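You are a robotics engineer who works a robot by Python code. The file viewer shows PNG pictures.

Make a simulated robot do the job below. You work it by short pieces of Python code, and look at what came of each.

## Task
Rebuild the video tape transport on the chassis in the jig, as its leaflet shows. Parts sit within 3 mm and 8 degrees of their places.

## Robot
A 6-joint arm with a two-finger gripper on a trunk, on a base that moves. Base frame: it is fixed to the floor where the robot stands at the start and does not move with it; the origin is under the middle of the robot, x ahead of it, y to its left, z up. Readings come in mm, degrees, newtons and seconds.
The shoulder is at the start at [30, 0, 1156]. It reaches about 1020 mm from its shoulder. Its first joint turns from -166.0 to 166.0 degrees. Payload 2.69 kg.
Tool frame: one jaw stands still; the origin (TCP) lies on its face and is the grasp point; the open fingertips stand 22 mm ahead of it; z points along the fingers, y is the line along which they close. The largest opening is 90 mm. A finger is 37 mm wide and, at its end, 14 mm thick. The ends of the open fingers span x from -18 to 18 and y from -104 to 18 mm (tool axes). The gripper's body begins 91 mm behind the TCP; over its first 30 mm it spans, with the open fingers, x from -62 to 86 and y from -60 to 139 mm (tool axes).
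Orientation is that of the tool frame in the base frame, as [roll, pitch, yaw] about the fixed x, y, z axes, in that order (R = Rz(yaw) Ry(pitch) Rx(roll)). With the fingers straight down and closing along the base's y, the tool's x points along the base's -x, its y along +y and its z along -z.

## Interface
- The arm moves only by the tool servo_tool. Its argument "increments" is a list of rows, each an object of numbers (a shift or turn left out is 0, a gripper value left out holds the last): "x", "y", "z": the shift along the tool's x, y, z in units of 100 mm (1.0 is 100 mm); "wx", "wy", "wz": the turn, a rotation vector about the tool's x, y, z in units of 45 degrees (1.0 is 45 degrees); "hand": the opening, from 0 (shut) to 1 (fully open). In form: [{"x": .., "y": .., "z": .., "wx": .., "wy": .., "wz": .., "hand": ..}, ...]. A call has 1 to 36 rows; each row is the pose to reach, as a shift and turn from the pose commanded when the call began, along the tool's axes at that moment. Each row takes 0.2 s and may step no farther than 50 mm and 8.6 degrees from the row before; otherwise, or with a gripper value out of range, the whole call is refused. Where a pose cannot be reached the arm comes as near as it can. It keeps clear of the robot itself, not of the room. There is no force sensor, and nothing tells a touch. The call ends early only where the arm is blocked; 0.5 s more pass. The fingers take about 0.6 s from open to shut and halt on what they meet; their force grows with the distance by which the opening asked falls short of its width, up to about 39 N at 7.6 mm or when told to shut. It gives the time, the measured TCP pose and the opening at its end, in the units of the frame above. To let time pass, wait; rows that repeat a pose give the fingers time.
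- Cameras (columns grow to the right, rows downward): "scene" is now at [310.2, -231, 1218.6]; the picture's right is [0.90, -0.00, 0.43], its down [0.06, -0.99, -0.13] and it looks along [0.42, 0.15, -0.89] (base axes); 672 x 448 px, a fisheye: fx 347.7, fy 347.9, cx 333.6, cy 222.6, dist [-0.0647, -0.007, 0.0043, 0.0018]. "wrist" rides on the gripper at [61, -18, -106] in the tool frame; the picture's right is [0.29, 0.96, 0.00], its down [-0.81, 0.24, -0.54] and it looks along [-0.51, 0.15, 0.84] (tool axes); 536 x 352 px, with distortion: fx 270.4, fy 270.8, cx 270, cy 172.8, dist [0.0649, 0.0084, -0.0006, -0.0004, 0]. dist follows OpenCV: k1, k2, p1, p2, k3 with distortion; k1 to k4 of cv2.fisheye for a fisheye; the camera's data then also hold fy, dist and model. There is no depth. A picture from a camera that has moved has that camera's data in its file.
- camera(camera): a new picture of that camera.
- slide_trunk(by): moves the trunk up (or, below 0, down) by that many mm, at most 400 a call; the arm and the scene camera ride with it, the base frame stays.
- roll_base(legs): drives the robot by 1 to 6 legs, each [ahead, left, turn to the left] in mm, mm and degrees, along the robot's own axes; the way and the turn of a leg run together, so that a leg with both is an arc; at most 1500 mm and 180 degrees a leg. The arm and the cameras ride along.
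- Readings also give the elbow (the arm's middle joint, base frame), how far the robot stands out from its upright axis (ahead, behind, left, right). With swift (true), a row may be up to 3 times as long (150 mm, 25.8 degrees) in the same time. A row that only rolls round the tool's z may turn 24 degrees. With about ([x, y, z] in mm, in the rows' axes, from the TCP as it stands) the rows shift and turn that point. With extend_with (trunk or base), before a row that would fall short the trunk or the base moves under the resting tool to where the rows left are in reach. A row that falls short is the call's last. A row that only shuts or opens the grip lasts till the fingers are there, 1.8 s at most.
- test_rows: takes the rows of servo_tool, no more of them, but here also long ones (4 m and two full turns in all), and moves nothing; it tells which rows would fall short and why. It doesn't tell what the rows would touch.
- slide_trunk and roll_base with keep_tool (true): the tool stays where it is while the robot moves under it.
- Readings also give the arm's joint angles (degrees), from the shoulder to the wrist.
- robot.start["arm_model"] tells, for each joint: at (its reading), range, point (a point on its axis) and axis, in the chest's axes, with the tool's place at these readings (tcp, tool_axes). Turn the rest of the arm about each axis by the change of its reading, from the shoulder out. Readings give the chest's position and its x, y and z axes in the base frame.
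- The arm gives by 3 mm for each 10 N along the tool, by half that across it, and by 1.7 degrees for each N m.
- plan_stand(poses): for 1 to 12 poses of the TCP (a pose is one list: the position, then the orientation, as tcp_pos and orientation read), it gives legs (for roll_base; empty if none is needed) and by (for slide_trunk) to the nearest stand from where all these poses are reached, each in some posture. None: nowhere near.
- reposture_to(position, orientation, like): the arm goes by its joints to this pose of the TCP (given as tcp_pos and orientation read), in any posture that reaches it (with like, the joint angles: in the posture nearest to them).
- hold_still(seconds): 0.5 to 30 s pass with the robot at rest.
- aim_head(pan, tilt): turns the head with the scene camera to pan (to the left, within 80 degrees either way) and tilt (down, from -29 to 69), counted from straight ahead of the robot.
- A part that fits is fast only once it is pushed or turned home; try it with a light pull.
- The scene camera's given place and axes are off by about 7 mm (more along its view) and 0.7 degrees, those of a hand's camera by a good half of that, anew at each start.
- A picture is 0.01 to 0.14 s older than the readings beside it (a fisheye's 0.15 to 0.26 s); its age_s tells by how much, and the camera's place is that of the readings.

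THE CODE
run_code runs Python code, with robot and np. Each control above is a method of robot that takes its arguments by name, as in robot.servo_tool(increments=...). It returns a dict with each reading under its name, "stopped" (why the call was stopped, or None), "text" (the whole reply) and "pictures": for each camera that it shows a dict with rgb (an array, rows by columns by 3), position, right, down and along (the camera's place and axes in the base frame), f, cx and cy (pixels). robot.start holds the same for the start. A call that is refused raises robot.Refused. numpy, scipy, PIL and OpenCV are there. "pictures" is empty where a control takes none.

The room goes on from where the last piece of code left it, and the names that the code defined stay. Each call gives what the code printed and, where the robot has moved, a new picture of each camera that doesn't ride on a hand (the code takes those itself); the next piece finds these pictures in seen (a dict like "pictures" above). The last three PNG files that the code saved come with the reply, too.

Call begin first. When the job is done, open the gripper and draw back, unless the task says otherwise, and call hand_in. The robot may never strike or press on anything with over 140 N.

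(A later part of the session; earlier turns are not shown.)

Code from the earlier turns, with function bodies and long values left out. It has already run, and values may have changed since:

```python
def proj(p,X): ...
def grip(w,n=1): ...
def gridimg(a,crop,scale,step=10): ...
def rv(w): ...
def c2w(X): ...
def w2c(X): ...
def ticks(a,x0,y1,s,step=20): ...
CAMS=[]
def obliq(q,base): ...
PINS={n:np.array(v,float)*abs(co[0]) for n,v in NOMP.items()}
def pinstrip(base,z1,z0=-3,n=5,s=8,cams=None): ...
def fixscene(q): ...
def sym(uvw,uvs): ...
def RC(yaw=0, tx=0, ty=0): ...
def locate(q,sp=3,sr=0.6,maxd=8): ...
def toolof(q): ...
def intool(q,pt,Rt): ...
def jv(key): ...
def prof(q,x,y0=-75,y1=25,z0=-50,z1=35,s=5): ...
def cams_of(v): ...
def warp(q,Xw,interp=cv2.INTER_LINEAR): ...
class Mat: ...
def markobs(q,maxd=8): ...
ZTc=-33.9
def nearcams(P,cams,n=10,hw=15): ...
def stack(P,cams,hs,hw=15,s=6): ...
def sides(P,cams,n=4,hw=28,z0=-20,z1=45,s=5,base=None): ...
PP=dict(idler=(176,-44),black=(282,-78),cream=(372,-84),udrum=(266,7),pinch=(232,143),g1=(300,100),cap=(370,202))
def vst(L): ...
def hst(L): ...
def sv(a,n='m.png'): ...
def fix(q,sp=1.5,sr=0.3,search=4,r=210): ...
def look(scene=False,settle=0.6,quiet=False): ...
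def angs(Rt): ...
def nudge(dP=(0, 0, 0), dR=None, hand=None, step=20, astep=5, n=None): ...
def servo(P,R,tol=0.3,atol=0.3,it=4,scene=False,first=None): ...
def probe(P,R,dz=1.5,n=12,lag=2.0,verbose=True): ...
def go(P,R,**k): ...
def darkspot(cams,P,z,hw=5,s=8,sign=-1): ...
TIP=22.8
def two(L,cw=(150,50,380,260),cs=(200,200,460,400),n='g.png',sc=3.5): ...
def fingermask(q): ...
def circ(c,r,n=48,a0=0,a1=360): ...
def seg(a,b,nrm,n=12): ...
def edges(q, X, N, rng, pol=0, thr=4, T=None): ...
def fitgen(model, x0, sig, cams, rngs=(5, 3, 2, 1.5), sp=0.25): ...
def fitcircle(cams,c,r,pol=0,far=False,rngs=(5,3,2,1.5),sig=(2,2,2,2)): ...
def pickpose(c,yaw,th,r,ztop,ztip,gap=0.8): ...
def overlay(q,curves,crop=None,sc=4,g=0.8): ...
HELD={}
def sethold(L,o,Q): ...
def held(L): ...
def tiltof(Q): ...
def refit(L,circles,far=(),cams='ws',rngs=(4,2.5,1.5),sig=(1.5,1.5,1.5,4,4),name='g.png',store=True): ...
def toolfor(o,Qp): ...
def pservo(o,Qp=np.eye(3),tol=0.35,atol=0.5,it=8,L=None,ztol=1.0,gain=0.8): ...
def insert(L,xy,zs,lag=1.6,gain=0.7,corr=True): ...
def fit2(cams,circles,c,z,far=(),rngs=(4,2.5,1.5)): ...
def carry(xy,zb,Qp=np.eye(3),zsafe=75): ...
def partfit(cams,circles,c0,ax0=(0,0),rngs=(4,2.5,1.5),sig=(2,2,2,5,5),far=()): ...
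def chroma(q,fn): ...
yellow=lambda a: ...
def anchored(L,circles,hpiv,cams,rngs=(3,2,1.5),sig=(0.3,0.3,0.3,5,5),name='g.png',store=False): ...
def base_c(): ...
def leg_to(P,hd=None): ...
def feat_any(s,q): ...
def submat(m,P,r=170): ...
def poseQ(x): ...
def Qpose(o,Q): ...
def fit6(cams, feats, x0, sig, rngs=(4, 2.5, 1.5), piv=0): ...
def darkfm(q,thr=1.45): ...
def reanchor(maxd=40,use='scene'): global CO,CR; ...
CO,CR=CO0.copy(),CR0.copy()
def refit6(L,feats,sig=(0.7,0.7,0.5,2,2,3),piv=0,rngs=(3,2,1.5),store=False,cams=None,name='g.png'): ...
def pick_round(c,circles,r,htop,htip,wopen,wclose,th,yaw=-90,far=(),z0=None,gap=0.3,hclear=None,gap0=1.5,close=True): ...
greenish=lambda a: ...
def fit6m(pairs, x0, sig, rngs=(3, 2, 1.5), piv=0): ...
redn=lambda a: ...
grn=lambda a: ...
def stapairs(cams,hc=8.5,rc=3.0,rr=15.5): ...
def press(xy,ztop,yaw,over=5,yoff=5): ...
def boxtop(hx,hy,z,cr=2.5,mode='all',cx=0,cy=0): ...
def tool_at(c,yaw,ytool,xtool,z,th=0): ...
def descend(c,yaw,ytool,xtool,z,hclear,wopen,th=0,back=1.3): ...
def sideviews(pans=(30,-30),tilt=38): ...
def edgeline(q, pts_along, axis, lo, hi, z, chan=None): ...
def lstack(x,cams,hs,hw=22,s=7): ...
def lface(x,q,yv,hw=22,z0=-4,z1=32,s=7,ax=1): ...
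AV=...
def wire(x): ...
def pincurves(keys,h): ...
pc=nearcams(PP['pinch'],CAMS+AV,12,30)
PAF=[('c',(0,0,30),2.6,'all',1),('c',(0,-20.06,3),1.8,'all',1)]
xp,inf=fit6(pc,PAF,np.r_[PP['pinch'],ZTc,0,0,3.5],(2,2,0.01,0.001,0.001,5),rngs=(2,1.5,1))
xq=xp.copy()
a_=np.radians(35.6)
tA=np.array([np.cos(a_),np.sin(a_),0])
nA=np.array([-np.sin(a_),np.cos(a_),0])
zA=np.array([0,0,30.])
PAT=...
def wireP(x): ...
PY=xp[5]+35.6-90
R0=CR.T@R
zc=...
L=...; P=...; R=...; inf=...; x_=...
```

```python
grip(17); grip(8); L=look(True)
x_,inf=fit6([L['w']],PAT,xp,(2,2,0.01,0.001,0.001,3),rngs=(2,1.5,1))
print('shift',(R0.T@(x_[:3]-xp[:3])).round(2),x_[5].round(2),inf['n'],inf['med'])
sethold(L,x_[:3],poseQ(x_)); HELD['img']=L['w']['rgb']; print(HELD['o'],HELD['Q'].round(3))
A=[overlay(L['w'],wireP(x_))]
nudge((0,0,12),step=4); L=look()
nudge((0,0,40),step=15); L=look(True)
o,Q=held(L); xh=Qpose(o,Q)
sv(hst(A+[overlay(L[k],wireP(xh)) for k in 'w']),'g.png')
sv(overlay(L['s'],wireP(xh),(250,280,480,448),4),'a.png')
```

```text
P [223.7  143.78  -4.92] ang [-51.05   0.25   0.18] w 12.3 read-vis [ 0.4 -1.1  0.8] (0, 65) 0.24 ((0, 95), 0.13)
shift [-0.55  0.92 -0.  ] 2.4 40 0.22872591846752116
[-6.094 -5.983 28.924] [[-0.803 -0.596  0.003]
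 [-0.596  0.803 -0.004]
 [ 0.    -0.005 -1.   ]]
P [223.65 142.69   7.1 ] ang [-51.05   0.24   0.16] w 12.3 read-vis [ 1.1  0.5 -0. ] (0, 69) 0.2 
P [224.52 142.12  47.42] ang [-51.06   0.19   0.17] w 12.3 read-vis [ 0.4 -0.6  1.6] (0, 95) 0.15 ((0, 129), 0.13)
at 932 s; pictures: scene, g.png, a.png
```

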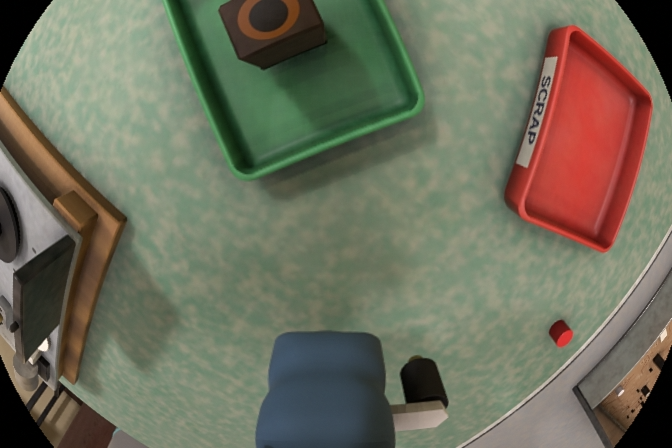

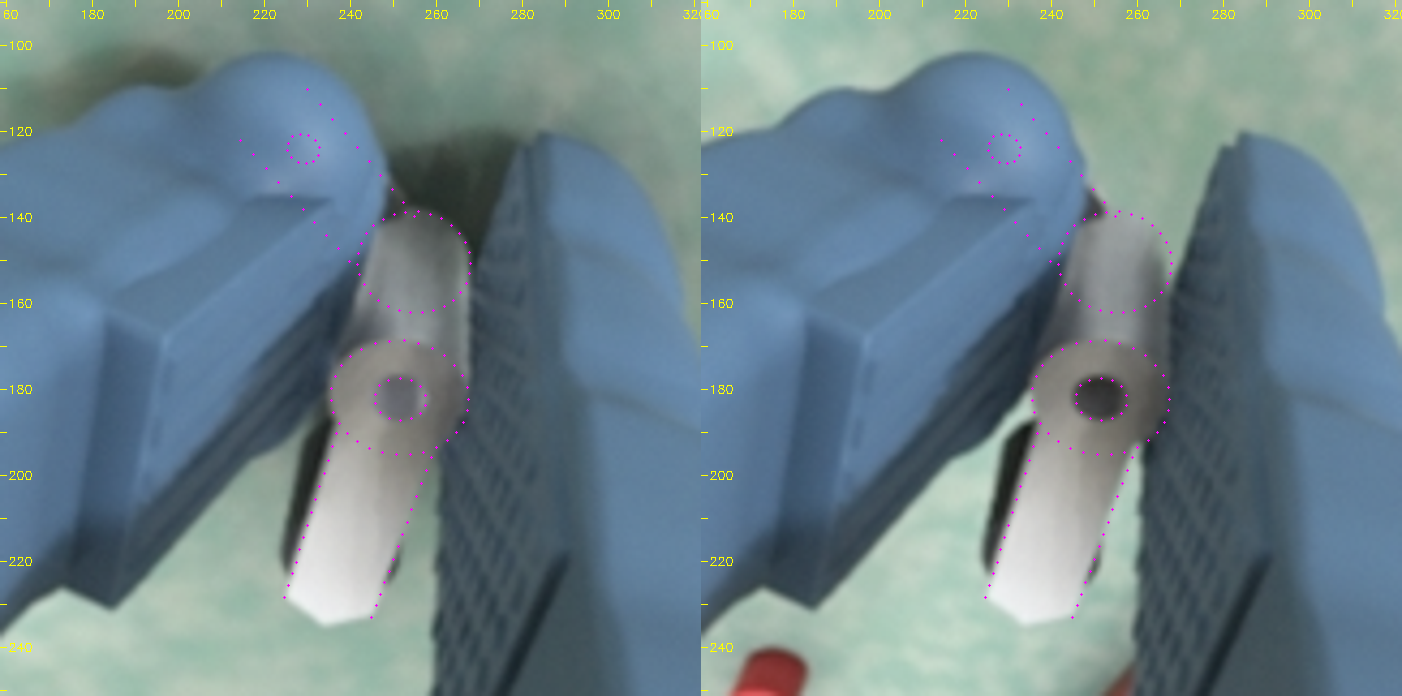

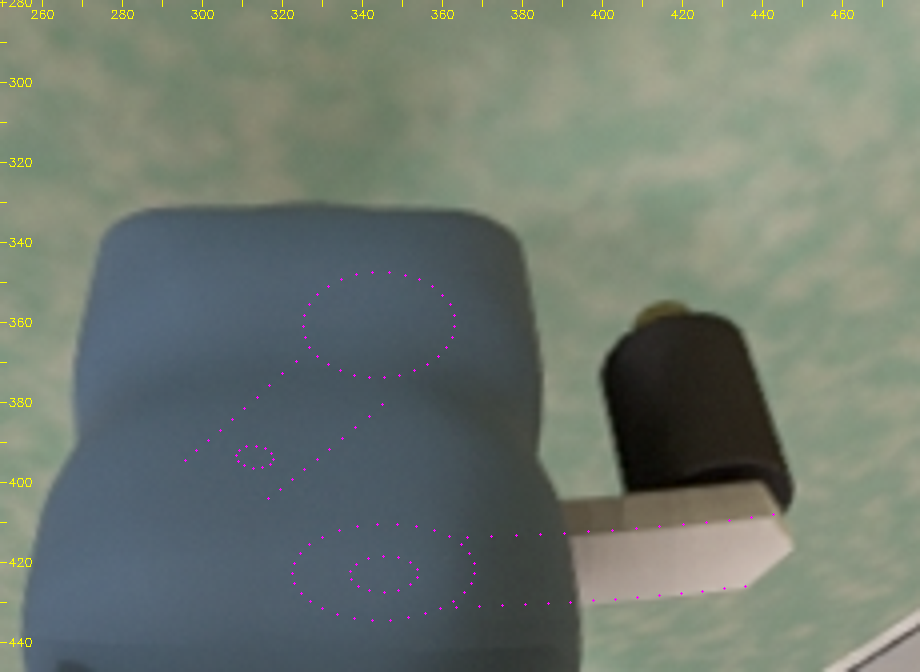

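```python
def arc(c,r,a0,a1,n=6,mode='all'):
    F=[]; aa=np.radians(np.linspace(a0,a1,n+1))
    for u,v in zip(aa[:-1],aa[1:]):
        m=(u+v)/2; k=r/np.cos((v-u)/4)**0.5
        F.append(('s',np.array(c)+k*np.array([np.cos(u),np.sin(u),0]),np.array(c)+k*np.array([np.cos(v),np.sin(v),0]),(np.cos(m),np.sin(m),0),mode))
    return F
PAW=[('c',(0,0,30),2.6,'all',1),('s',tA*8+nA*5.05+zA,tA*28+nA*5.05+zA,nA,'all'),('s',tA*8-nA*5.05+zA,tA*28-nA*5.05+zA,-nA,'all')]+arc((0,0,0),7,175,262,4)
def pfit(L,store=False):
    o,Q=held(L); x0=Qpose(o,Q)
    L['s']['keep']=lambda X,q=L['s']: (proj(q,X)[:,0]>397)
    x_,inf=fit6([L['w'],L['s']],PAW,x0,(0.7,0.7,0.3,1.5,1.5,3),(2,1.5,1),20)
    print('diff',(x_-x0).round(2),'sd',inf['sd'].round(2),inf['n'],round(inf['med'],2))
    if store: sethold(L,x_[:3],poseQ(x_))
    return x_
for i in range(3):
    x_=pfit(L); L=look(True,0.5,True)
x_=pfit(L)
sv(hst([overlay(L['w'],wireP(x_)),overlay(L['s'],wireP(x_),(290,300,470,448),4)]),'g.png')
```

```text
diff [-0.28 -1.25  0.61 -1.52  0.18  0.11] sd [0.09 0.08 0.1  0.26 0.29 0.15] 83 0.16
diff [-0.24 -1.21  0.61 -1.46  0.13  0.12] sd [0.09 0.08 0.1  0.26 0.28 0.14] 83 0.14
diff [-0.29 -1.27  0.65 -1.54  0.16  0.08] sd [0.09 0.09 0.1  0.27 0.29 0.15] 83 0.15
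diff [-0.29 -1.25  0.63 -1.51  0.17  0.05] sd [0.09 0.08 0.1  0.26 0.29 0.15] 83 0.13
at 934 s; pictures: scene, g.png
```

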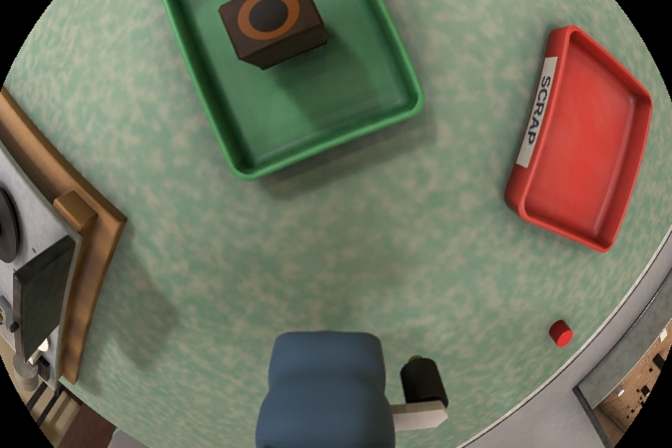

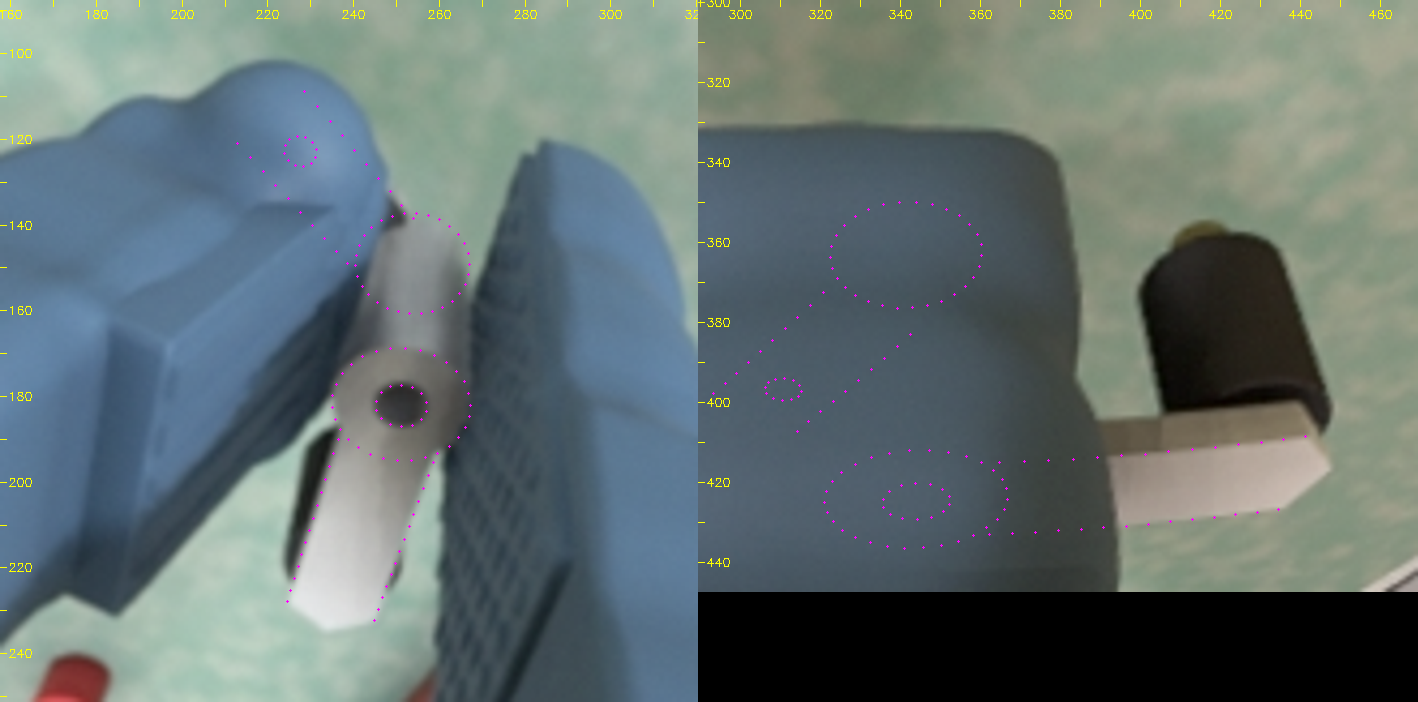

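```python
qc=chroma(L['w'],lambda a:(a[...,1]-(a[...,0]+a[...,2])/2)*6+80)
o,Q=held(L); x0=Qpose(o,Q)
cr=(225,125,285,205)
sv(hst([gridimg(qc['rgb'],cr,8),overlay(qc,wireP(x0),cr,8,1),overlay(qc,wireP(x_),cr,8,1)]),'g.png')
sv(hst([gridimg(HELD['img'],(215,125,285,245),7),gridimg(L['w']['rgb'],(215,125,285,245),7)]),'a.png')
```

```text
at 934 s; pictures: g.png, a.png
```

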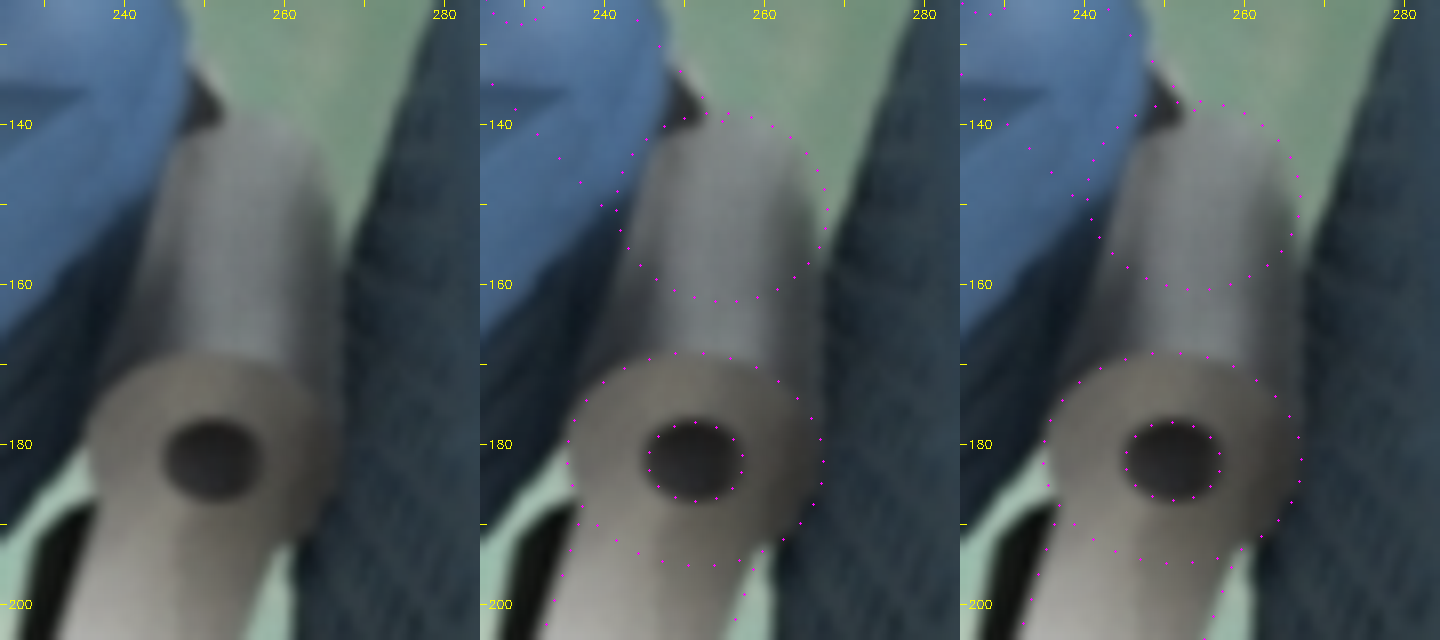

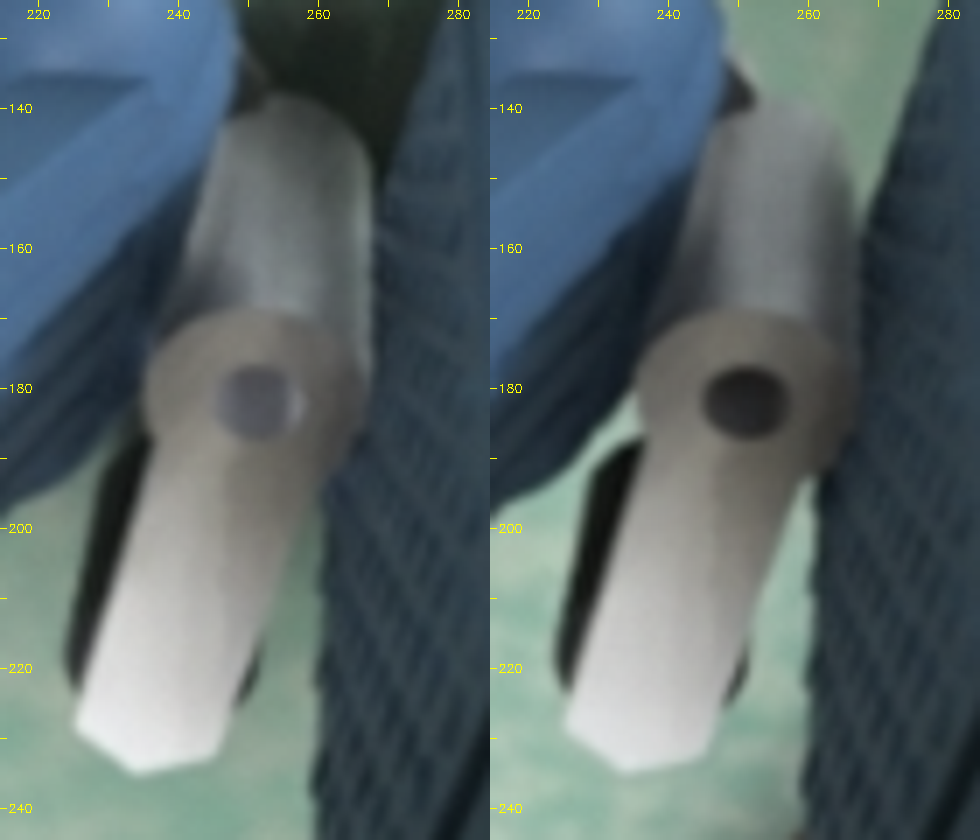

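```python
o,Q=held(L); x0=Qpose(o,Q)
qc=chroma(L['w'],lambda a:a[...,1]/(a[...,0]+a[...,2])*400)
x1,inf=fit6m([(qc,arc((0,0,0),7,165,235,4)),(L['w'],PAW[:3])],x0,(0.5,0.5,0.05,1,1,2),(2,1.5,1),28) if False else (x0,None)
pv=PINS['pv']
nudge((0,0,70),step=30)
P,R=toolfor((*pv,90),np.eye(3)); print(P,angs(R))
go(P,R,step=35)
nudge((0,0,-35),step=12)
L=pservo((*pv,47),np.eye(3),tol=0.35)
L=look(True)
o,Q=held(L); xh=Qpose(o,Q)
pcv=[c2w(circ((*pv,40),2.2,14)[0]),c2w(circ((*pv,0),2.4,14)[0]),c2w(circ((*pv,0),6,24)[0])]+pincurves(['pv2'],10)
sv(hst([overlay(L['w'],wireP(xh)+pcv,(190,60,310,250),4),overlay(L['s'],wireP(xh)+pcv,(260,220,470,448),3.3)]),'g.png')
```

```text
[-98.738 -16.722 118.917] [-53.449   0.252   0.181]
  e [-0.13  1.18  7.66] a 0.09 (5, 12) 0.16 12.3
  e [ 0.08  0.3  -0.5 ] a 0.11 (7, 16) 0.22 12.3
P [-98.67 -16.35  75.49] ang [-53.37   0.32   0.21] w 12.3 read-vis [ 0.3 -0.7 -0.2] (7, 16) 0.19 ((17, 76), 0.08)
at 941 s; pictures: scene, g.png
```

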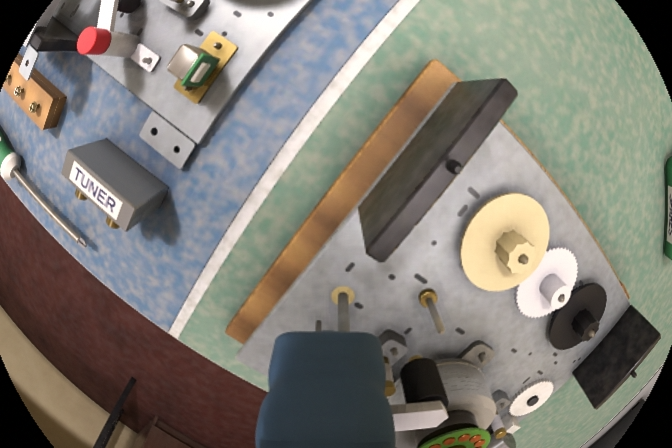

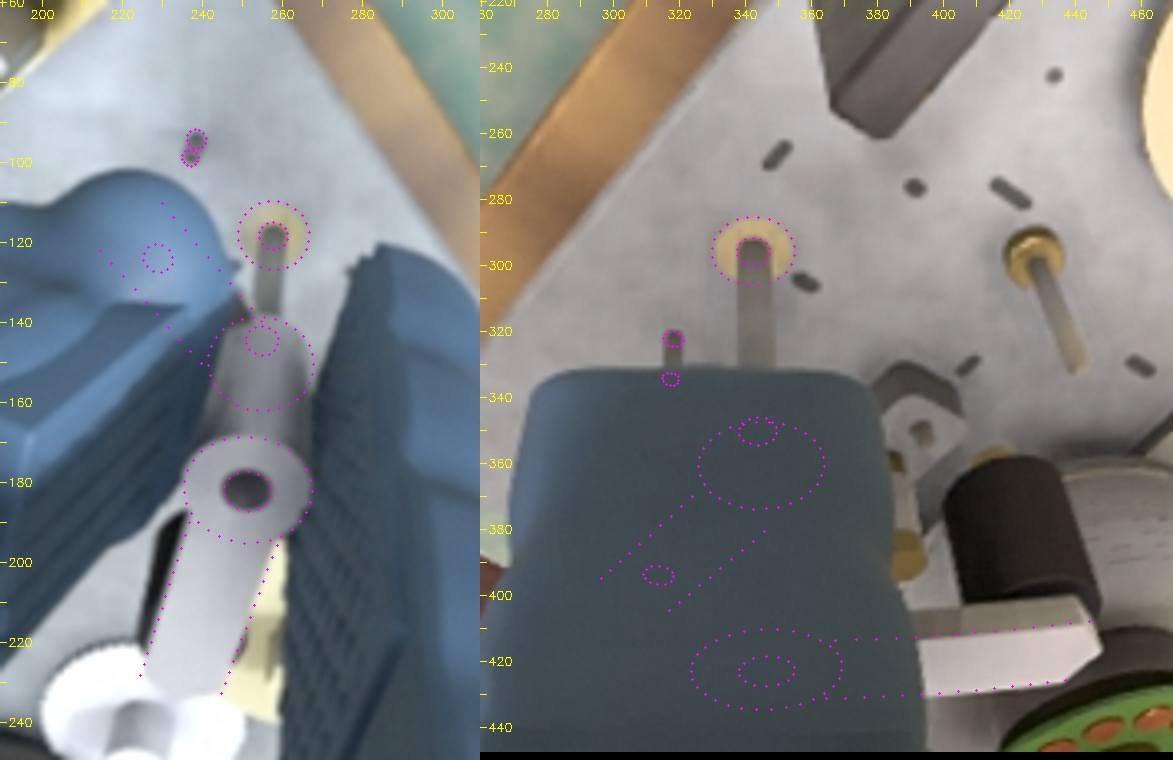

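```python
pvt=pv+np.array([0.05,0.2])
L=pservo((*pvt,42.5),np.eye(3),tol=0.3,L=L)
L,ims=insert(L,pvt,[40,38,36,33,29,24,18,13])
L=look(True)
o,Q=held(L); xh=Qpose(o,Q); print(xh)
sv(hst([overlay(L['w'],wireP(xh)+pcv,(190,60,310,250),4),overlay(L['s'],wireP(xh)+pcv,(260,220,470,448),3.3)]),'g.png')
```

```text
e [0.02 0.15 4.07] a 0.11 (7, 16) 0.19 12.3
  e [ 0.33 -0.71 -0.06] a 0.13 (9, 16) 0.31 12.3
  e [-0.01 -0.62 -0.64] a 0.11 (9, 16) 0.3 12.3
  e [-0.36  0.99  0.19] a 0.1 (7, 11) 0.22 12.3
  e [ 0.18 -0.29  0.11] a 0.12 (8, 16) 0.27 12.3
  e [ 0.22 -0.29  0.1 ] a 0.12 (8, 16) 0.22 12.3
  e [ 0.21 -0.27  0.12] a 0.13 (8, 16) 0.25 12.3
  e [ 0.18  1.18 -0.54] a 0.1 (6, 11) 0.21 12.3
  e [-0.34 -0.09 -0.05] a 0.1 (8, 13) 0.22 12.3
cmd z 40 part [ 0.38 -0.22 40.16] ang [-53.35   0.26   0.17] 12.3 (9, 16)
cmd z 38 part [ 0.02  0.01 37.72] ang [-53.36   0.29   0.21] 12.3 (8, 15)
cmd z 36 part [-0.21  0.4  35.72] ang [-53.34   0.27   0.14] 12.3 (7, 11)
cmd z 33 part [ 0.12 -0.01 31.8 ] ang [-53.3    0.18   0.09] 12.3 (9, 14)
cmd z 29 part [-0.11 -0.08 28.69] ang [-53.32   0.19   0.09] 12.3 (9, 11)
cmd z 24 part [ 0.07 -0.23 24.65] ang [-53.28   0.11   0.09] 12.3 (8, 13)
cmd z 18 part [-0.01 -0.17 17.33] ang [-53.3    0.18   0.14] 12.3 (10, 12)
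cmd z 13 part [ 0.05 -0.13 13.38] ang [-53.32   0.15   0.19] 12.3 (10, 9)
P [-98.61 -16.7   42.31] ang [-53.32   0.15   0.21] w 12.3 read-vis [ 1.1  0.2 -0.4] (10, 9) 0.23 ((15, 42), 0.11)
[-90.192 -17.981  13.376   0.068   0.081   0.129]
at 960 s; pictures: scene, g.png
```

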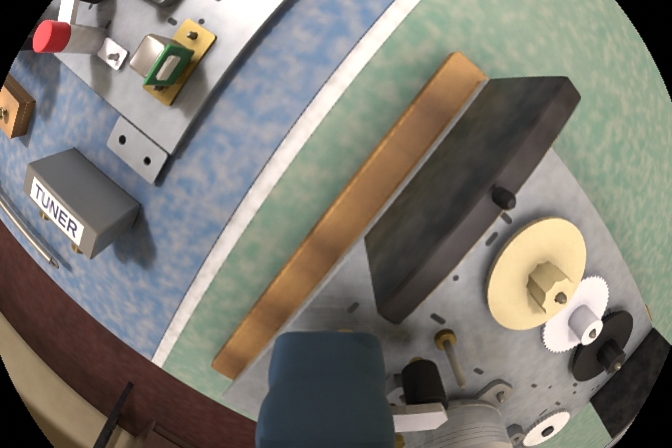

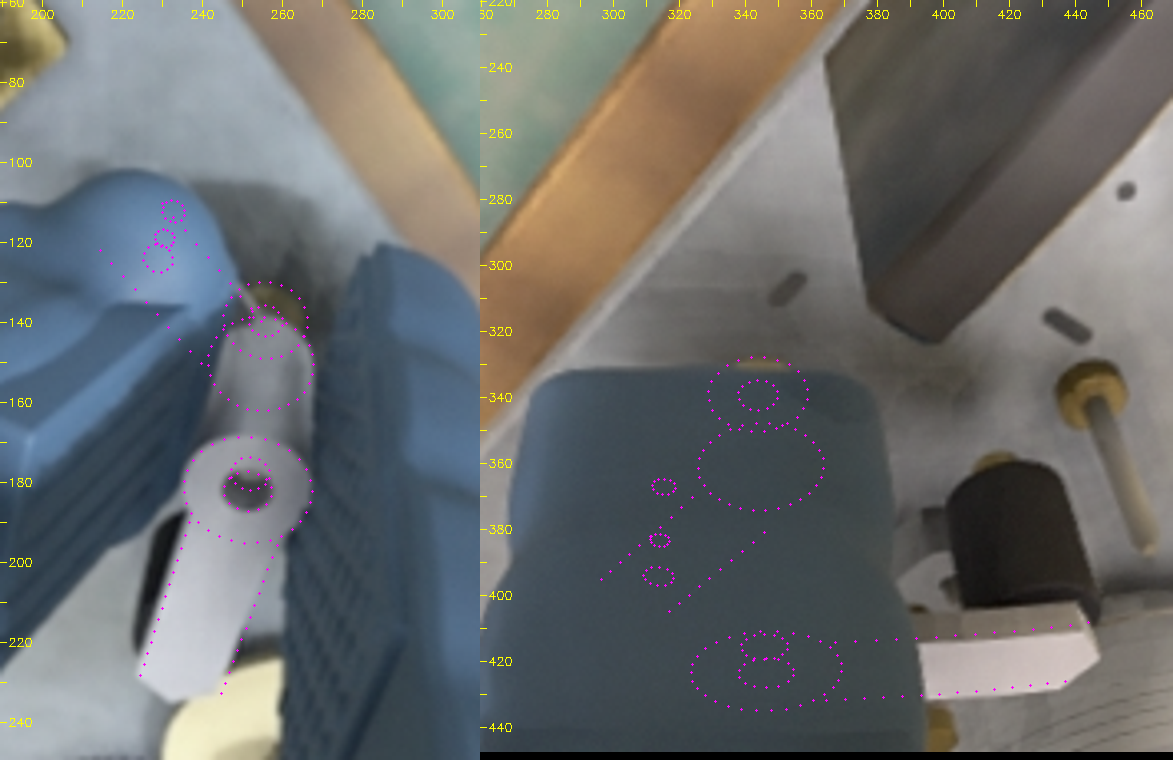

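```python
def pyaw(L):
    o,Q=held(L); x0=Qpose(o,Q)
    L['s']['keep']=lambda X,q=L['s']: (proj(q,X)[:,0]>397)
    out=[]
    for cams in ([L['w']],[L['s']],[L['w'],L['s']]):
        x_,inf=fit6(cams,PAW[:3],x0,(0.15,0.15,0.05,0.01,0.01,3),(2,1.5,1),30)
        print(x_.round(2),inf['sd'].round(2),inf['n'],round(inf['med'],2)); out.append(x_)
    return out
xs=pyaw(L)
sv(hst([overlay(L['w'],wireP(xs[0]),(210,150,290,250),7),overlay(L['s'],wireP(xs[0]),(380,380,470,448),7)]),'g.png')
```

```text
[-90.2  -18.08  13.4    0.07   0.08  -1.24] [0.05 0.05 0.06 0.01 0.01 0.19] 62 0.25
[-90.15 -18.06  13.4    0.07   0.08  -2.99] [0.15 0.16 0.06 0.01 0.01 0.47] 20 0.19
[-90.4  -18.29  13.84   0.07   0.08  -1.22] [0.04 0.04 0.04 0.01 0.01 0.16] 81 0.18
at 960 s; pictures: g.png
```

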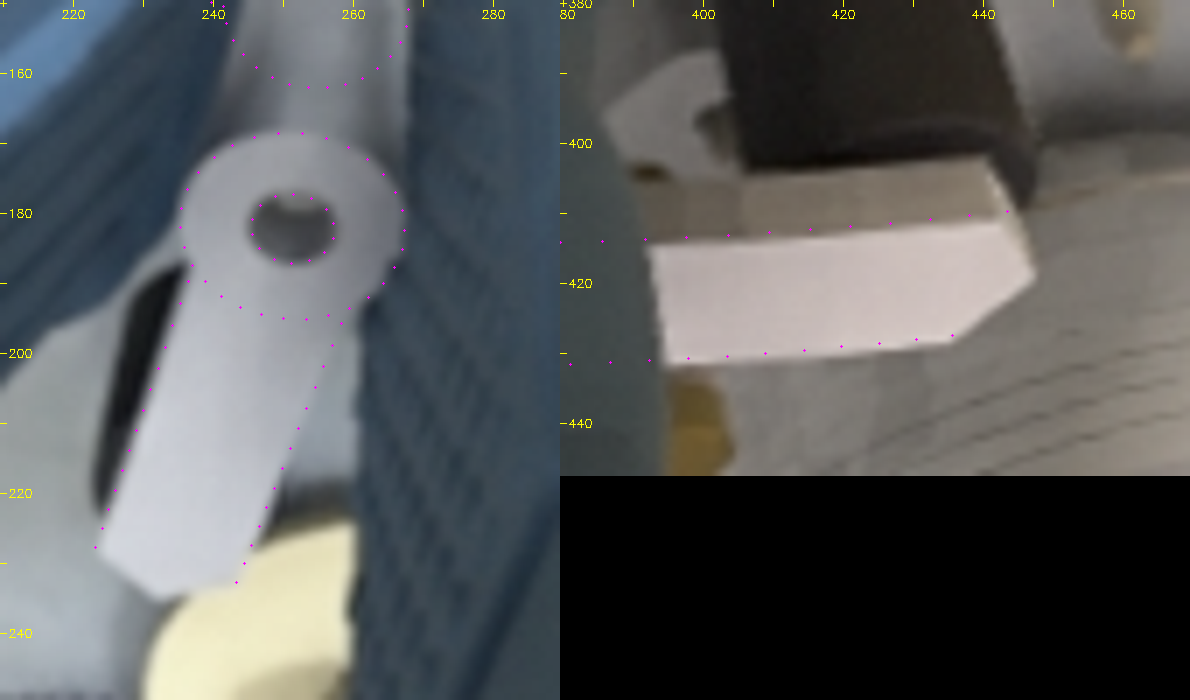

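```python
o,Q=held(L); x0=Qpose(o,Q); x0[5]=-1.5; sethold(L,x0[:3],poseQ(x0))
dQ=rv([0,0,1.5]); d=dQ@(L['P']-o)+o-L['P']
nudge(d,CR@dQ@CR.T); L=look(True); xs=pyaw(L)
L,ims=insert(L,pvt,[10.5,8.5,6.5,4,1.5,0,-1.5])
L=look(True); xs=pyaw(L)
o,Q=held(L); xh=Qpose(o,Q); print(xh)
sv(hst([overlay(L['w'],wireP(xh)+pcv,(190,60,310,250),4),overlay(L['s'],wireP(xh)+pcv,(260,220,470,448),3.3)]),'g.png')
```

```text
P [-98.59 -16.96  41.99] ang [-52.03   0.1    0.15] w 12.3 read-vis [ 1.   0.3 -0.3] (10, 9) 0.24 ((15, 40), 0.11)
[-90.16 -18.15  13.08   0.14   0.07  -0.08] [0.05 0.05 0.06 0.01 0.01 0.17] 60 0.25
[-90.07 -18.12  13.09   0.13   0.07  -1.74] [0.16 0.18 0.06 0.01 0.01 0.51] 20 0.19
[-90.35 -18.37  13.51   0.14   0.07  -0.03] [0.05 0.04 0.04 0.01 0.01 0.16] 79 0.2
cmd z 10.5 part [ 0.14 -0.2   9.68] ang [-52.     0.07   0.14] 12.3 (9, 12)
cmd z 8.5 part [ 0.06 -0.16  8.49] ang [-52.02   0.1    0.17] 12.3 (9, 12)
cmd z 6.5 part [ 0.12 -0.19  5.99] ang [-52.     0.06   0.16] 12.3 (9, 10)
cmd z 4 part [ 0.04 -0.11  3.29] ang [-52.08   0.21   0.16] 12.3 (8, 10)
cmd z 1.5 part [ 0.08 -0.19  0.93] ang [-52.04   0.09   0.17] 12.3 (9, 10)
cmd z 0 part [ 0.09 -0.18 -0.44] ang [-52.04   0.19   0.14] 12.3 (9, 9)
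cmd z -1.5 part [ 0.04 -0.14 -0.46] ang [-52.05   0.2    0.14] 12.3 (9, 9)
P [-98.71 -16.87  28.46] ang [-52.05   0.2    0.14] w 12.3 read-vis [-0.4 -0.5 -0.1] (9, 9) 0.21 ((11, 25), 0.13)
[-90.09 -18.42  -0.43   0.06  -0.     0.47] [0.08 0.06 0.06 0.01 0.01 0.23] 46 0.35
[-90.14 -18.14  -0.42   0.06  -0.    -2.13] [0.18 0.3  0.08 0.01 0.01 0.76] 20 0.26
[-90.31 -18.65   0.1    0.06  -0.     0.66] [0.07 0.06 0.06 0.01 0.01 0.22] 65 0.36
[-90.221 -17.963  -0.456   0.062  -0.003  -0.235]
at 969 s; pictures: scene, g.png
```

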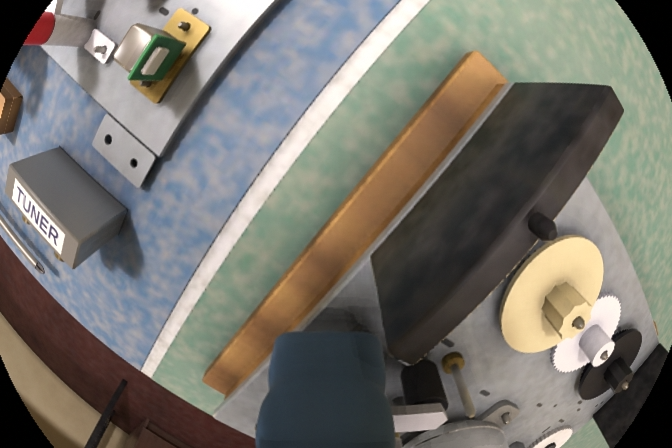

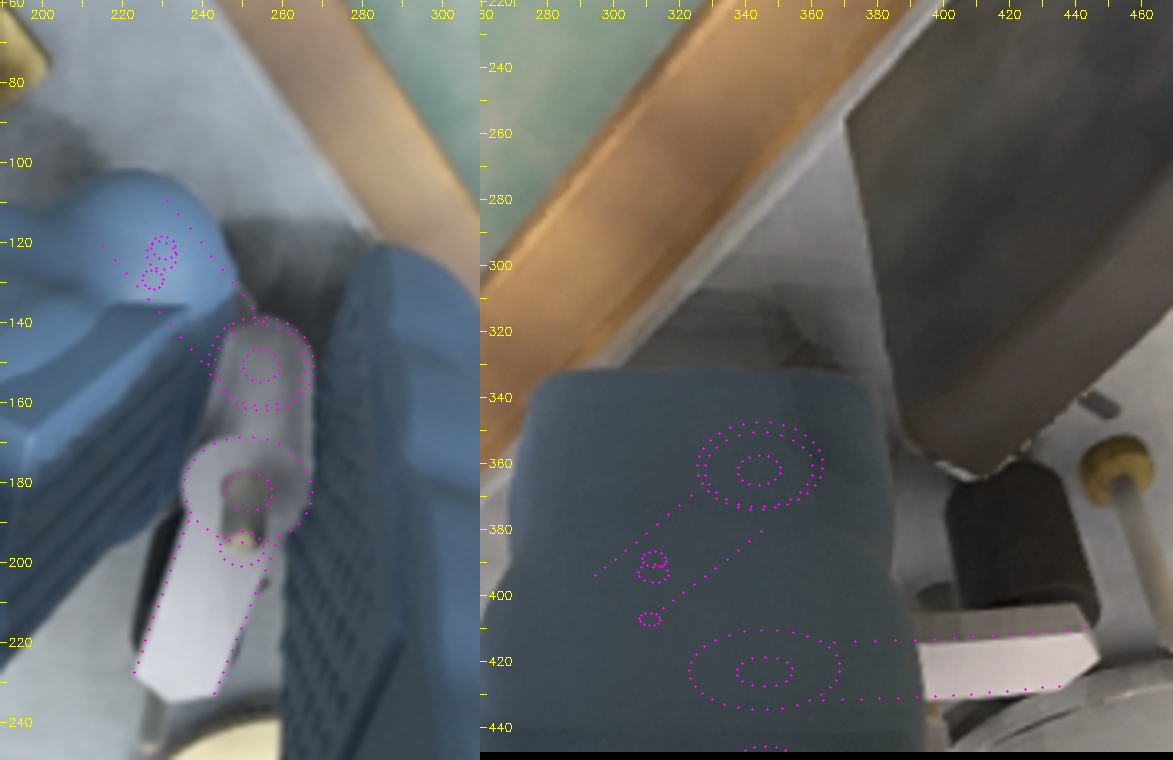

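```python
nudge((0,0,0.8)); grip(19.5); nudge(nA*2.2+[0,0,1],step=2); L=look()
nudge((0,0,48),step=10); L=look(True); V9=[L['w'],L['s']]
nudge((25,-45,15),step=20); L=look(True); V9+=[L['w'],L['s']]
go(np.array([-85,-105,95.]),RC(-90)); L=look(True); V9+=[L['w'],L['s']]
xd=np.r_[pv,0,0,0,0]
sv(hst([overlay(q,wireP(xd)) for q in (V9[3],V9[5])]),'g.png')
```

```text
P [-99.78 -15.6   28.72] ang [-52.12   0.28   0.27] w 19.5 read-vis [ 1.3 -1.4  0.1] (10, 9) 0.19 
P [-99.47 -16.7   76.61] ang [-52.07   0.27   0.18] w 19.5 read-vis [ 0.9 -0.2  0.3] (11, 16) 0.21 ((16, 83), 0.09)
P [-73.5  -59.83  92.27] ang [-52.03   0.26   0.19] w 19.5 read-vis [-0.5 -0.6 -0.7] (10, 22) 0.16 ((17, 42), 0.08)
P [ -86.67 -105.81   95.3 ] ang [-89.81  -0.11  -0.32] w 19.5 read-vis [-0.2 -0.2  0.5] (5, 12) 0.11 ((17, 13), 0.09)
at 978 s; pictures: scene, g.png
```

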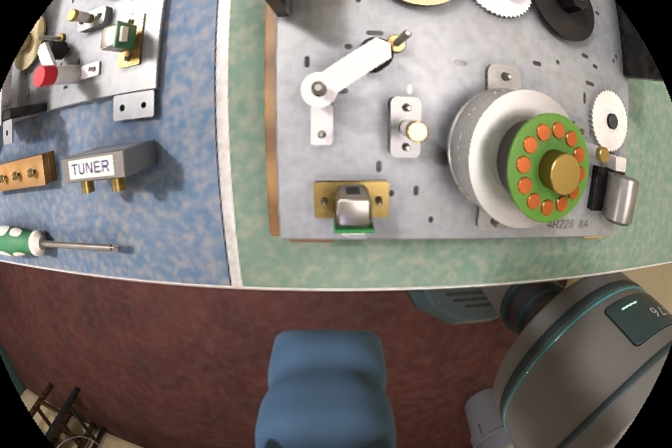

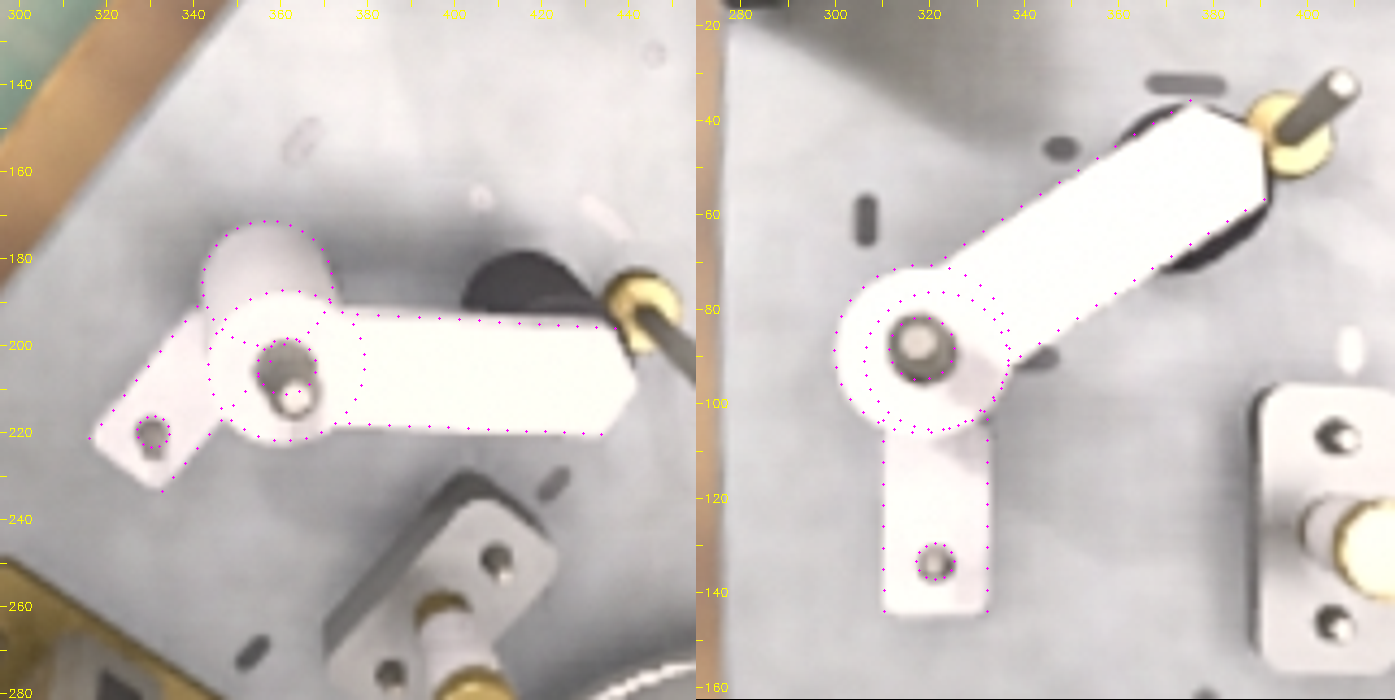

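```python
redf=lambda a:a[...,0]/(a.sum(-1))*300
cc=nearcams(PP['cap'],CAMS+AV,10,12)
CF=[('c',(0,0,12.35),6.9,'far',0),('c',(0,0,0),6.9,'near',0)]
xc,inf=fit6([chroma(q,redf) for q in cc],CF,np.r_[PP['cap'],ZTc,0,0,0],(2,2,0.01,0.001,0.001,0.001),rngs=(2,1.5,1)); print(xc.round(2),inf['n'],inf['med'])
TH=17
nudge((0,0,45),step=30)
P,R=pickpose(xc[:2],-90,TH,6.9,ZTc+12.35,ZTc+0.8,2.0); print(P)
go(np.r_[P[:2],140],R); grip(21)
go(P+[0,0,50],R)
L=servo(P+[0,0,18],R,0.6,0.4,4,True)
x_,inf=fit6([chroma(L['w'],redf)],CF,xc,(2,2,0.01,0.001,0.001,0.001),rngs=(3,2,1)); print(x_.round(2),inf['n'],inf['med'])
sv(hst([gridimg(L['w']['rgb'],(150,30,400,280),3),overlay(L['w'],inf['curves'])]),'g.png')
```

```text
[369.44 201.07 -33.32   0.     0.     0.  ] 308 0.3928322992011952
[369.443 206.836 -11.296]
servo 2 err [-0.04  0.27  0.3 ] ang [-90.05 -16.99  -0.11] (0, 56) 0.14
[369.24 200.84 -33.32   0.     0.     0.  ] 23 0.13931881985221203
at 988 s; pictures: scene, g.png
```

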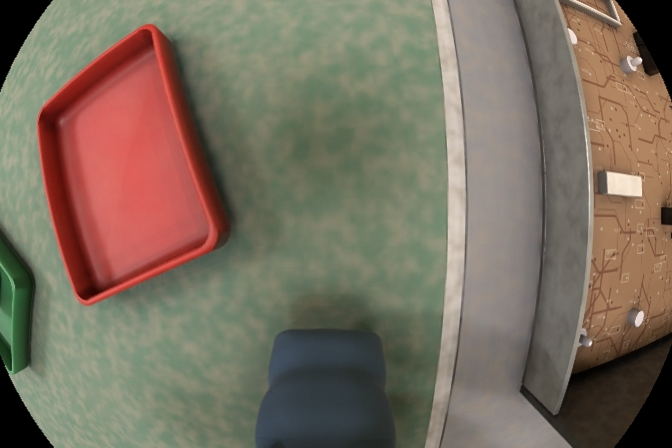

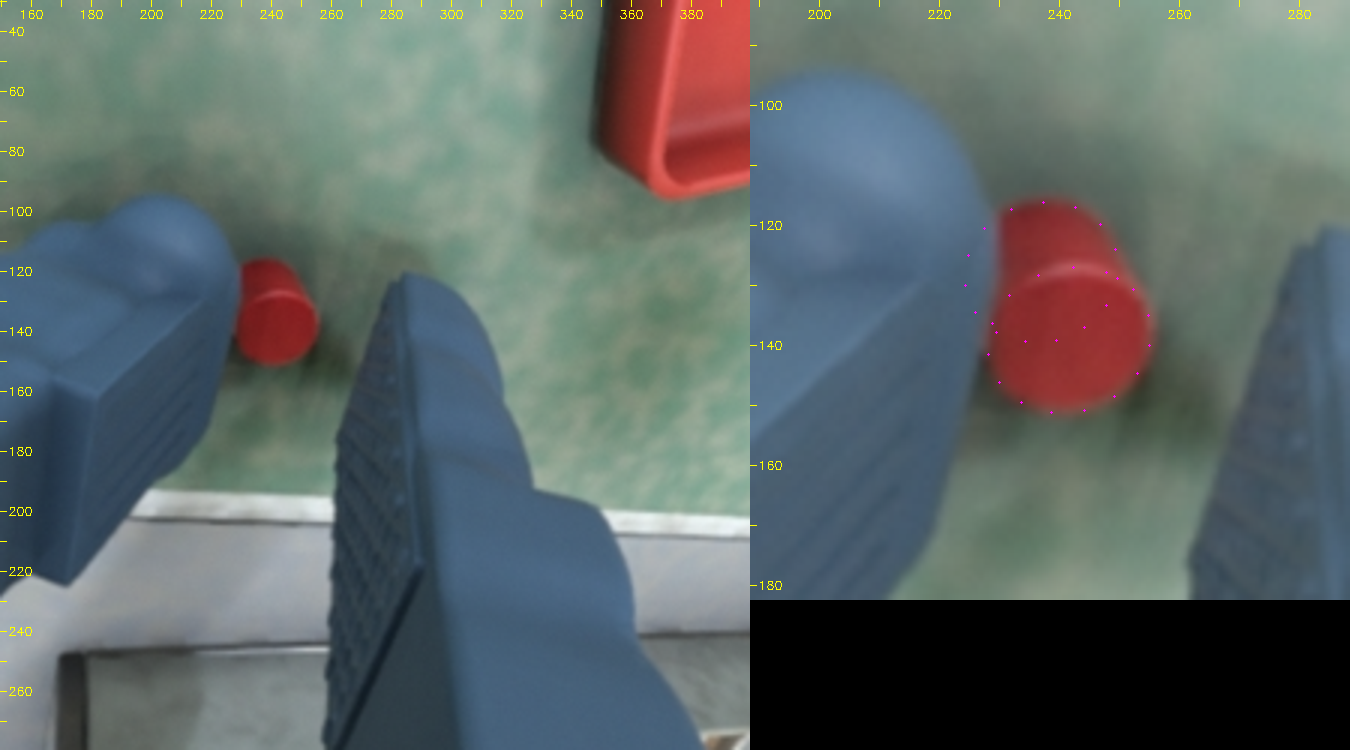

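```python
cxy=np.array([369.3,200.9]); HC=12.5
grip(15.8)
P,R=pickpose(cxy,-90,TH,6.9,ZTc+HC,ZTc+1.2,0.6)
L=servo(P+[0,0,15],R,0.5,0.4,4)
zc=L['P'][2]
for dz in [10,5,1.5]:
    e=P[:2]-L['P'][:2]
    nudge((*(e*0.6),P[2]+dz-zc),step=3); zc=P[2]+dz; L=look(quiet=True)
    x_,inf=fit6([chroma(L['w'],redf)],CF[:1],xc,(2,2,0.01,0.001,0.001,0.001),rngs=(3,2,1))
    print(dz,(L['P']-P).round(2),'cap',x_[:2].round(2),L['width'])
    if L['P'][2]-zc>1.6: raise RuntimeError('lag')
P,R=pickpose(cxy,-90,TH,6.9,ZTc+HC,ZTc+1.0,0.0)
nudge(P-L['P']); L=look(); print((L['P']-P).round(2))
x_,inf=fit6([chroma(L['w'],redf)],CF[:1],xc,(2,2,0.01,0.001,0.001,0.001),rngs=(3,2,1)); print(x_.round(2))
sv(hst([gridimg(L['w']['rgb'],(200,90,320,210),6),overlay(L['w'],inf['curves'])]),'g.png')
```

```text
servo 3 err [-0.08 -0.48  0.57] ang [-90.05 -16.76  -0.16] (0, 57) 0.15
10 [ 0.03  0.49 10.55] cap [368.82 200.89] 15.0
5 [0.02 0.4  4.96] cap [369.28 200.83] 15.0
1.5 [0.17 0.07 1.56] cap [369.25 200.55] 15.0
P [369.58 205.16 -11.67] ang [-90.03 -16.78  -0.22] w 15.0 read-vis [0.5 0.5 0.4] (0, 51) 0.14 
[ 0.28  0.51 -0.57]
[369.11 200.44 -33.32   0.     0.     0.  ]
at 999 s; pictures: scene, g.png
```

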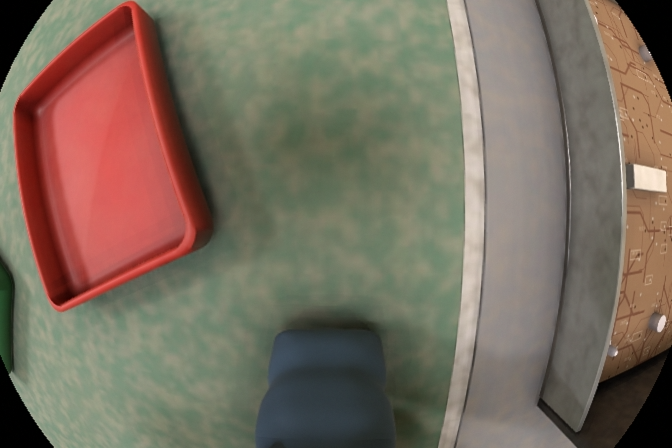

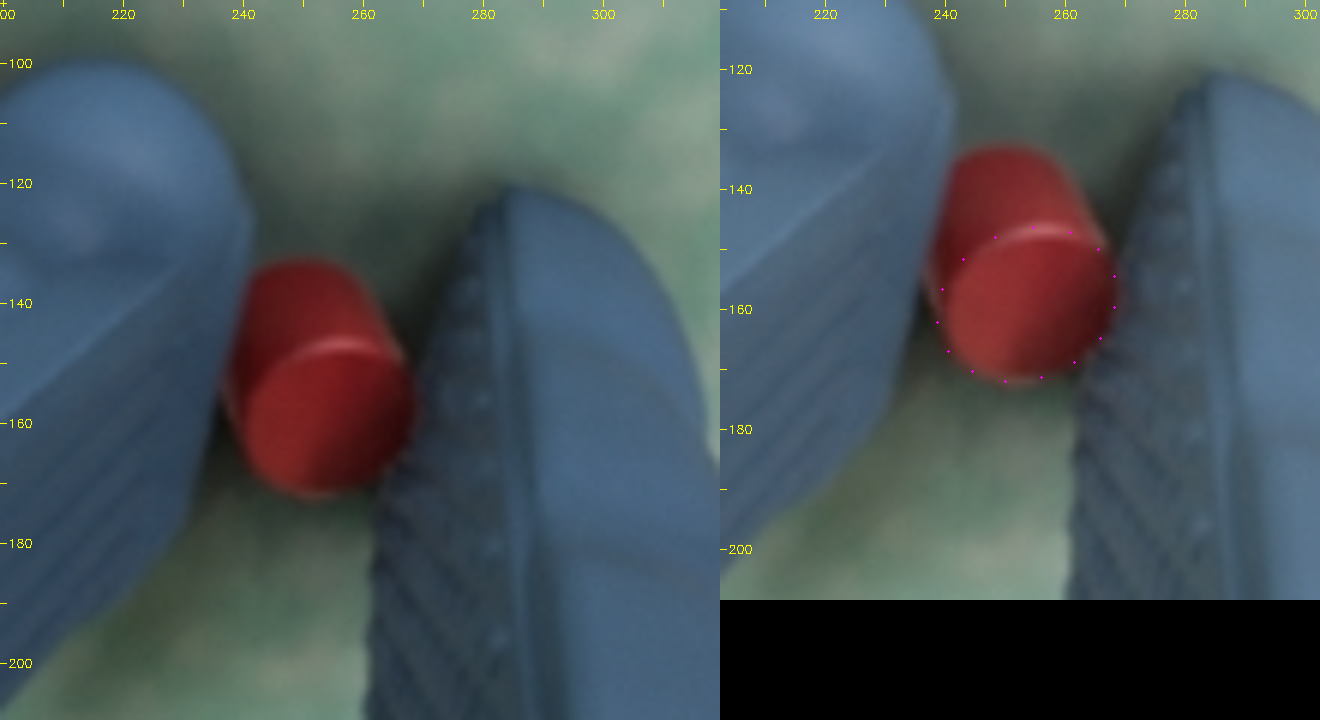

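```python
grip(7.5); L=look(); im0=L['w']['rgb']
x_,inf=fit6([chroma(L['w'],redf)],CF,xc,(2,2,0.01,0.001,0.001,0.001),rngs=(3,2,1)); print(x_.round(2),inf['n'],inf['med'])
A=[overlay(L['w'],inf['curves'],(225,115,290,185),8)]
x_[2]=ZTc; xcg=x_.copy(); sethold(L,x_[:3],np.eye(3)); HELD['img']=im0
nudge((0,0,6),step=2); L=look()
def wireC(x,h=HC):
    Q=poseQ(x); return [c2w(circ((0,0,z),6.9,30)[0]@Q.T+x[:3]) for z in (0,h)]
o,Q=held(L); A.append(overlay(L['w'],wireC(Qpose(o,Q)),(225,115,290,185),8))
sv(hst(A),'g.png')
```

```text
P [368.68 204.9  -11.96] ang [-90.03 -17.2   -0.2 ] w 12.6 read-vis [-0.4 -0.4  0.5] (0, 48) 0.17 
[368.8  201.3  -33.32   0.     0.     0.  ] 16 0.14768491549420712
P [368.62 204.34  -5.71] ang [-90.05 -17.16  -0.26] w 12.6 read-vis [-0.7 -1.   0.1] (0, 49) 0.14
at 1002 s; pictures: scene, g.png
```

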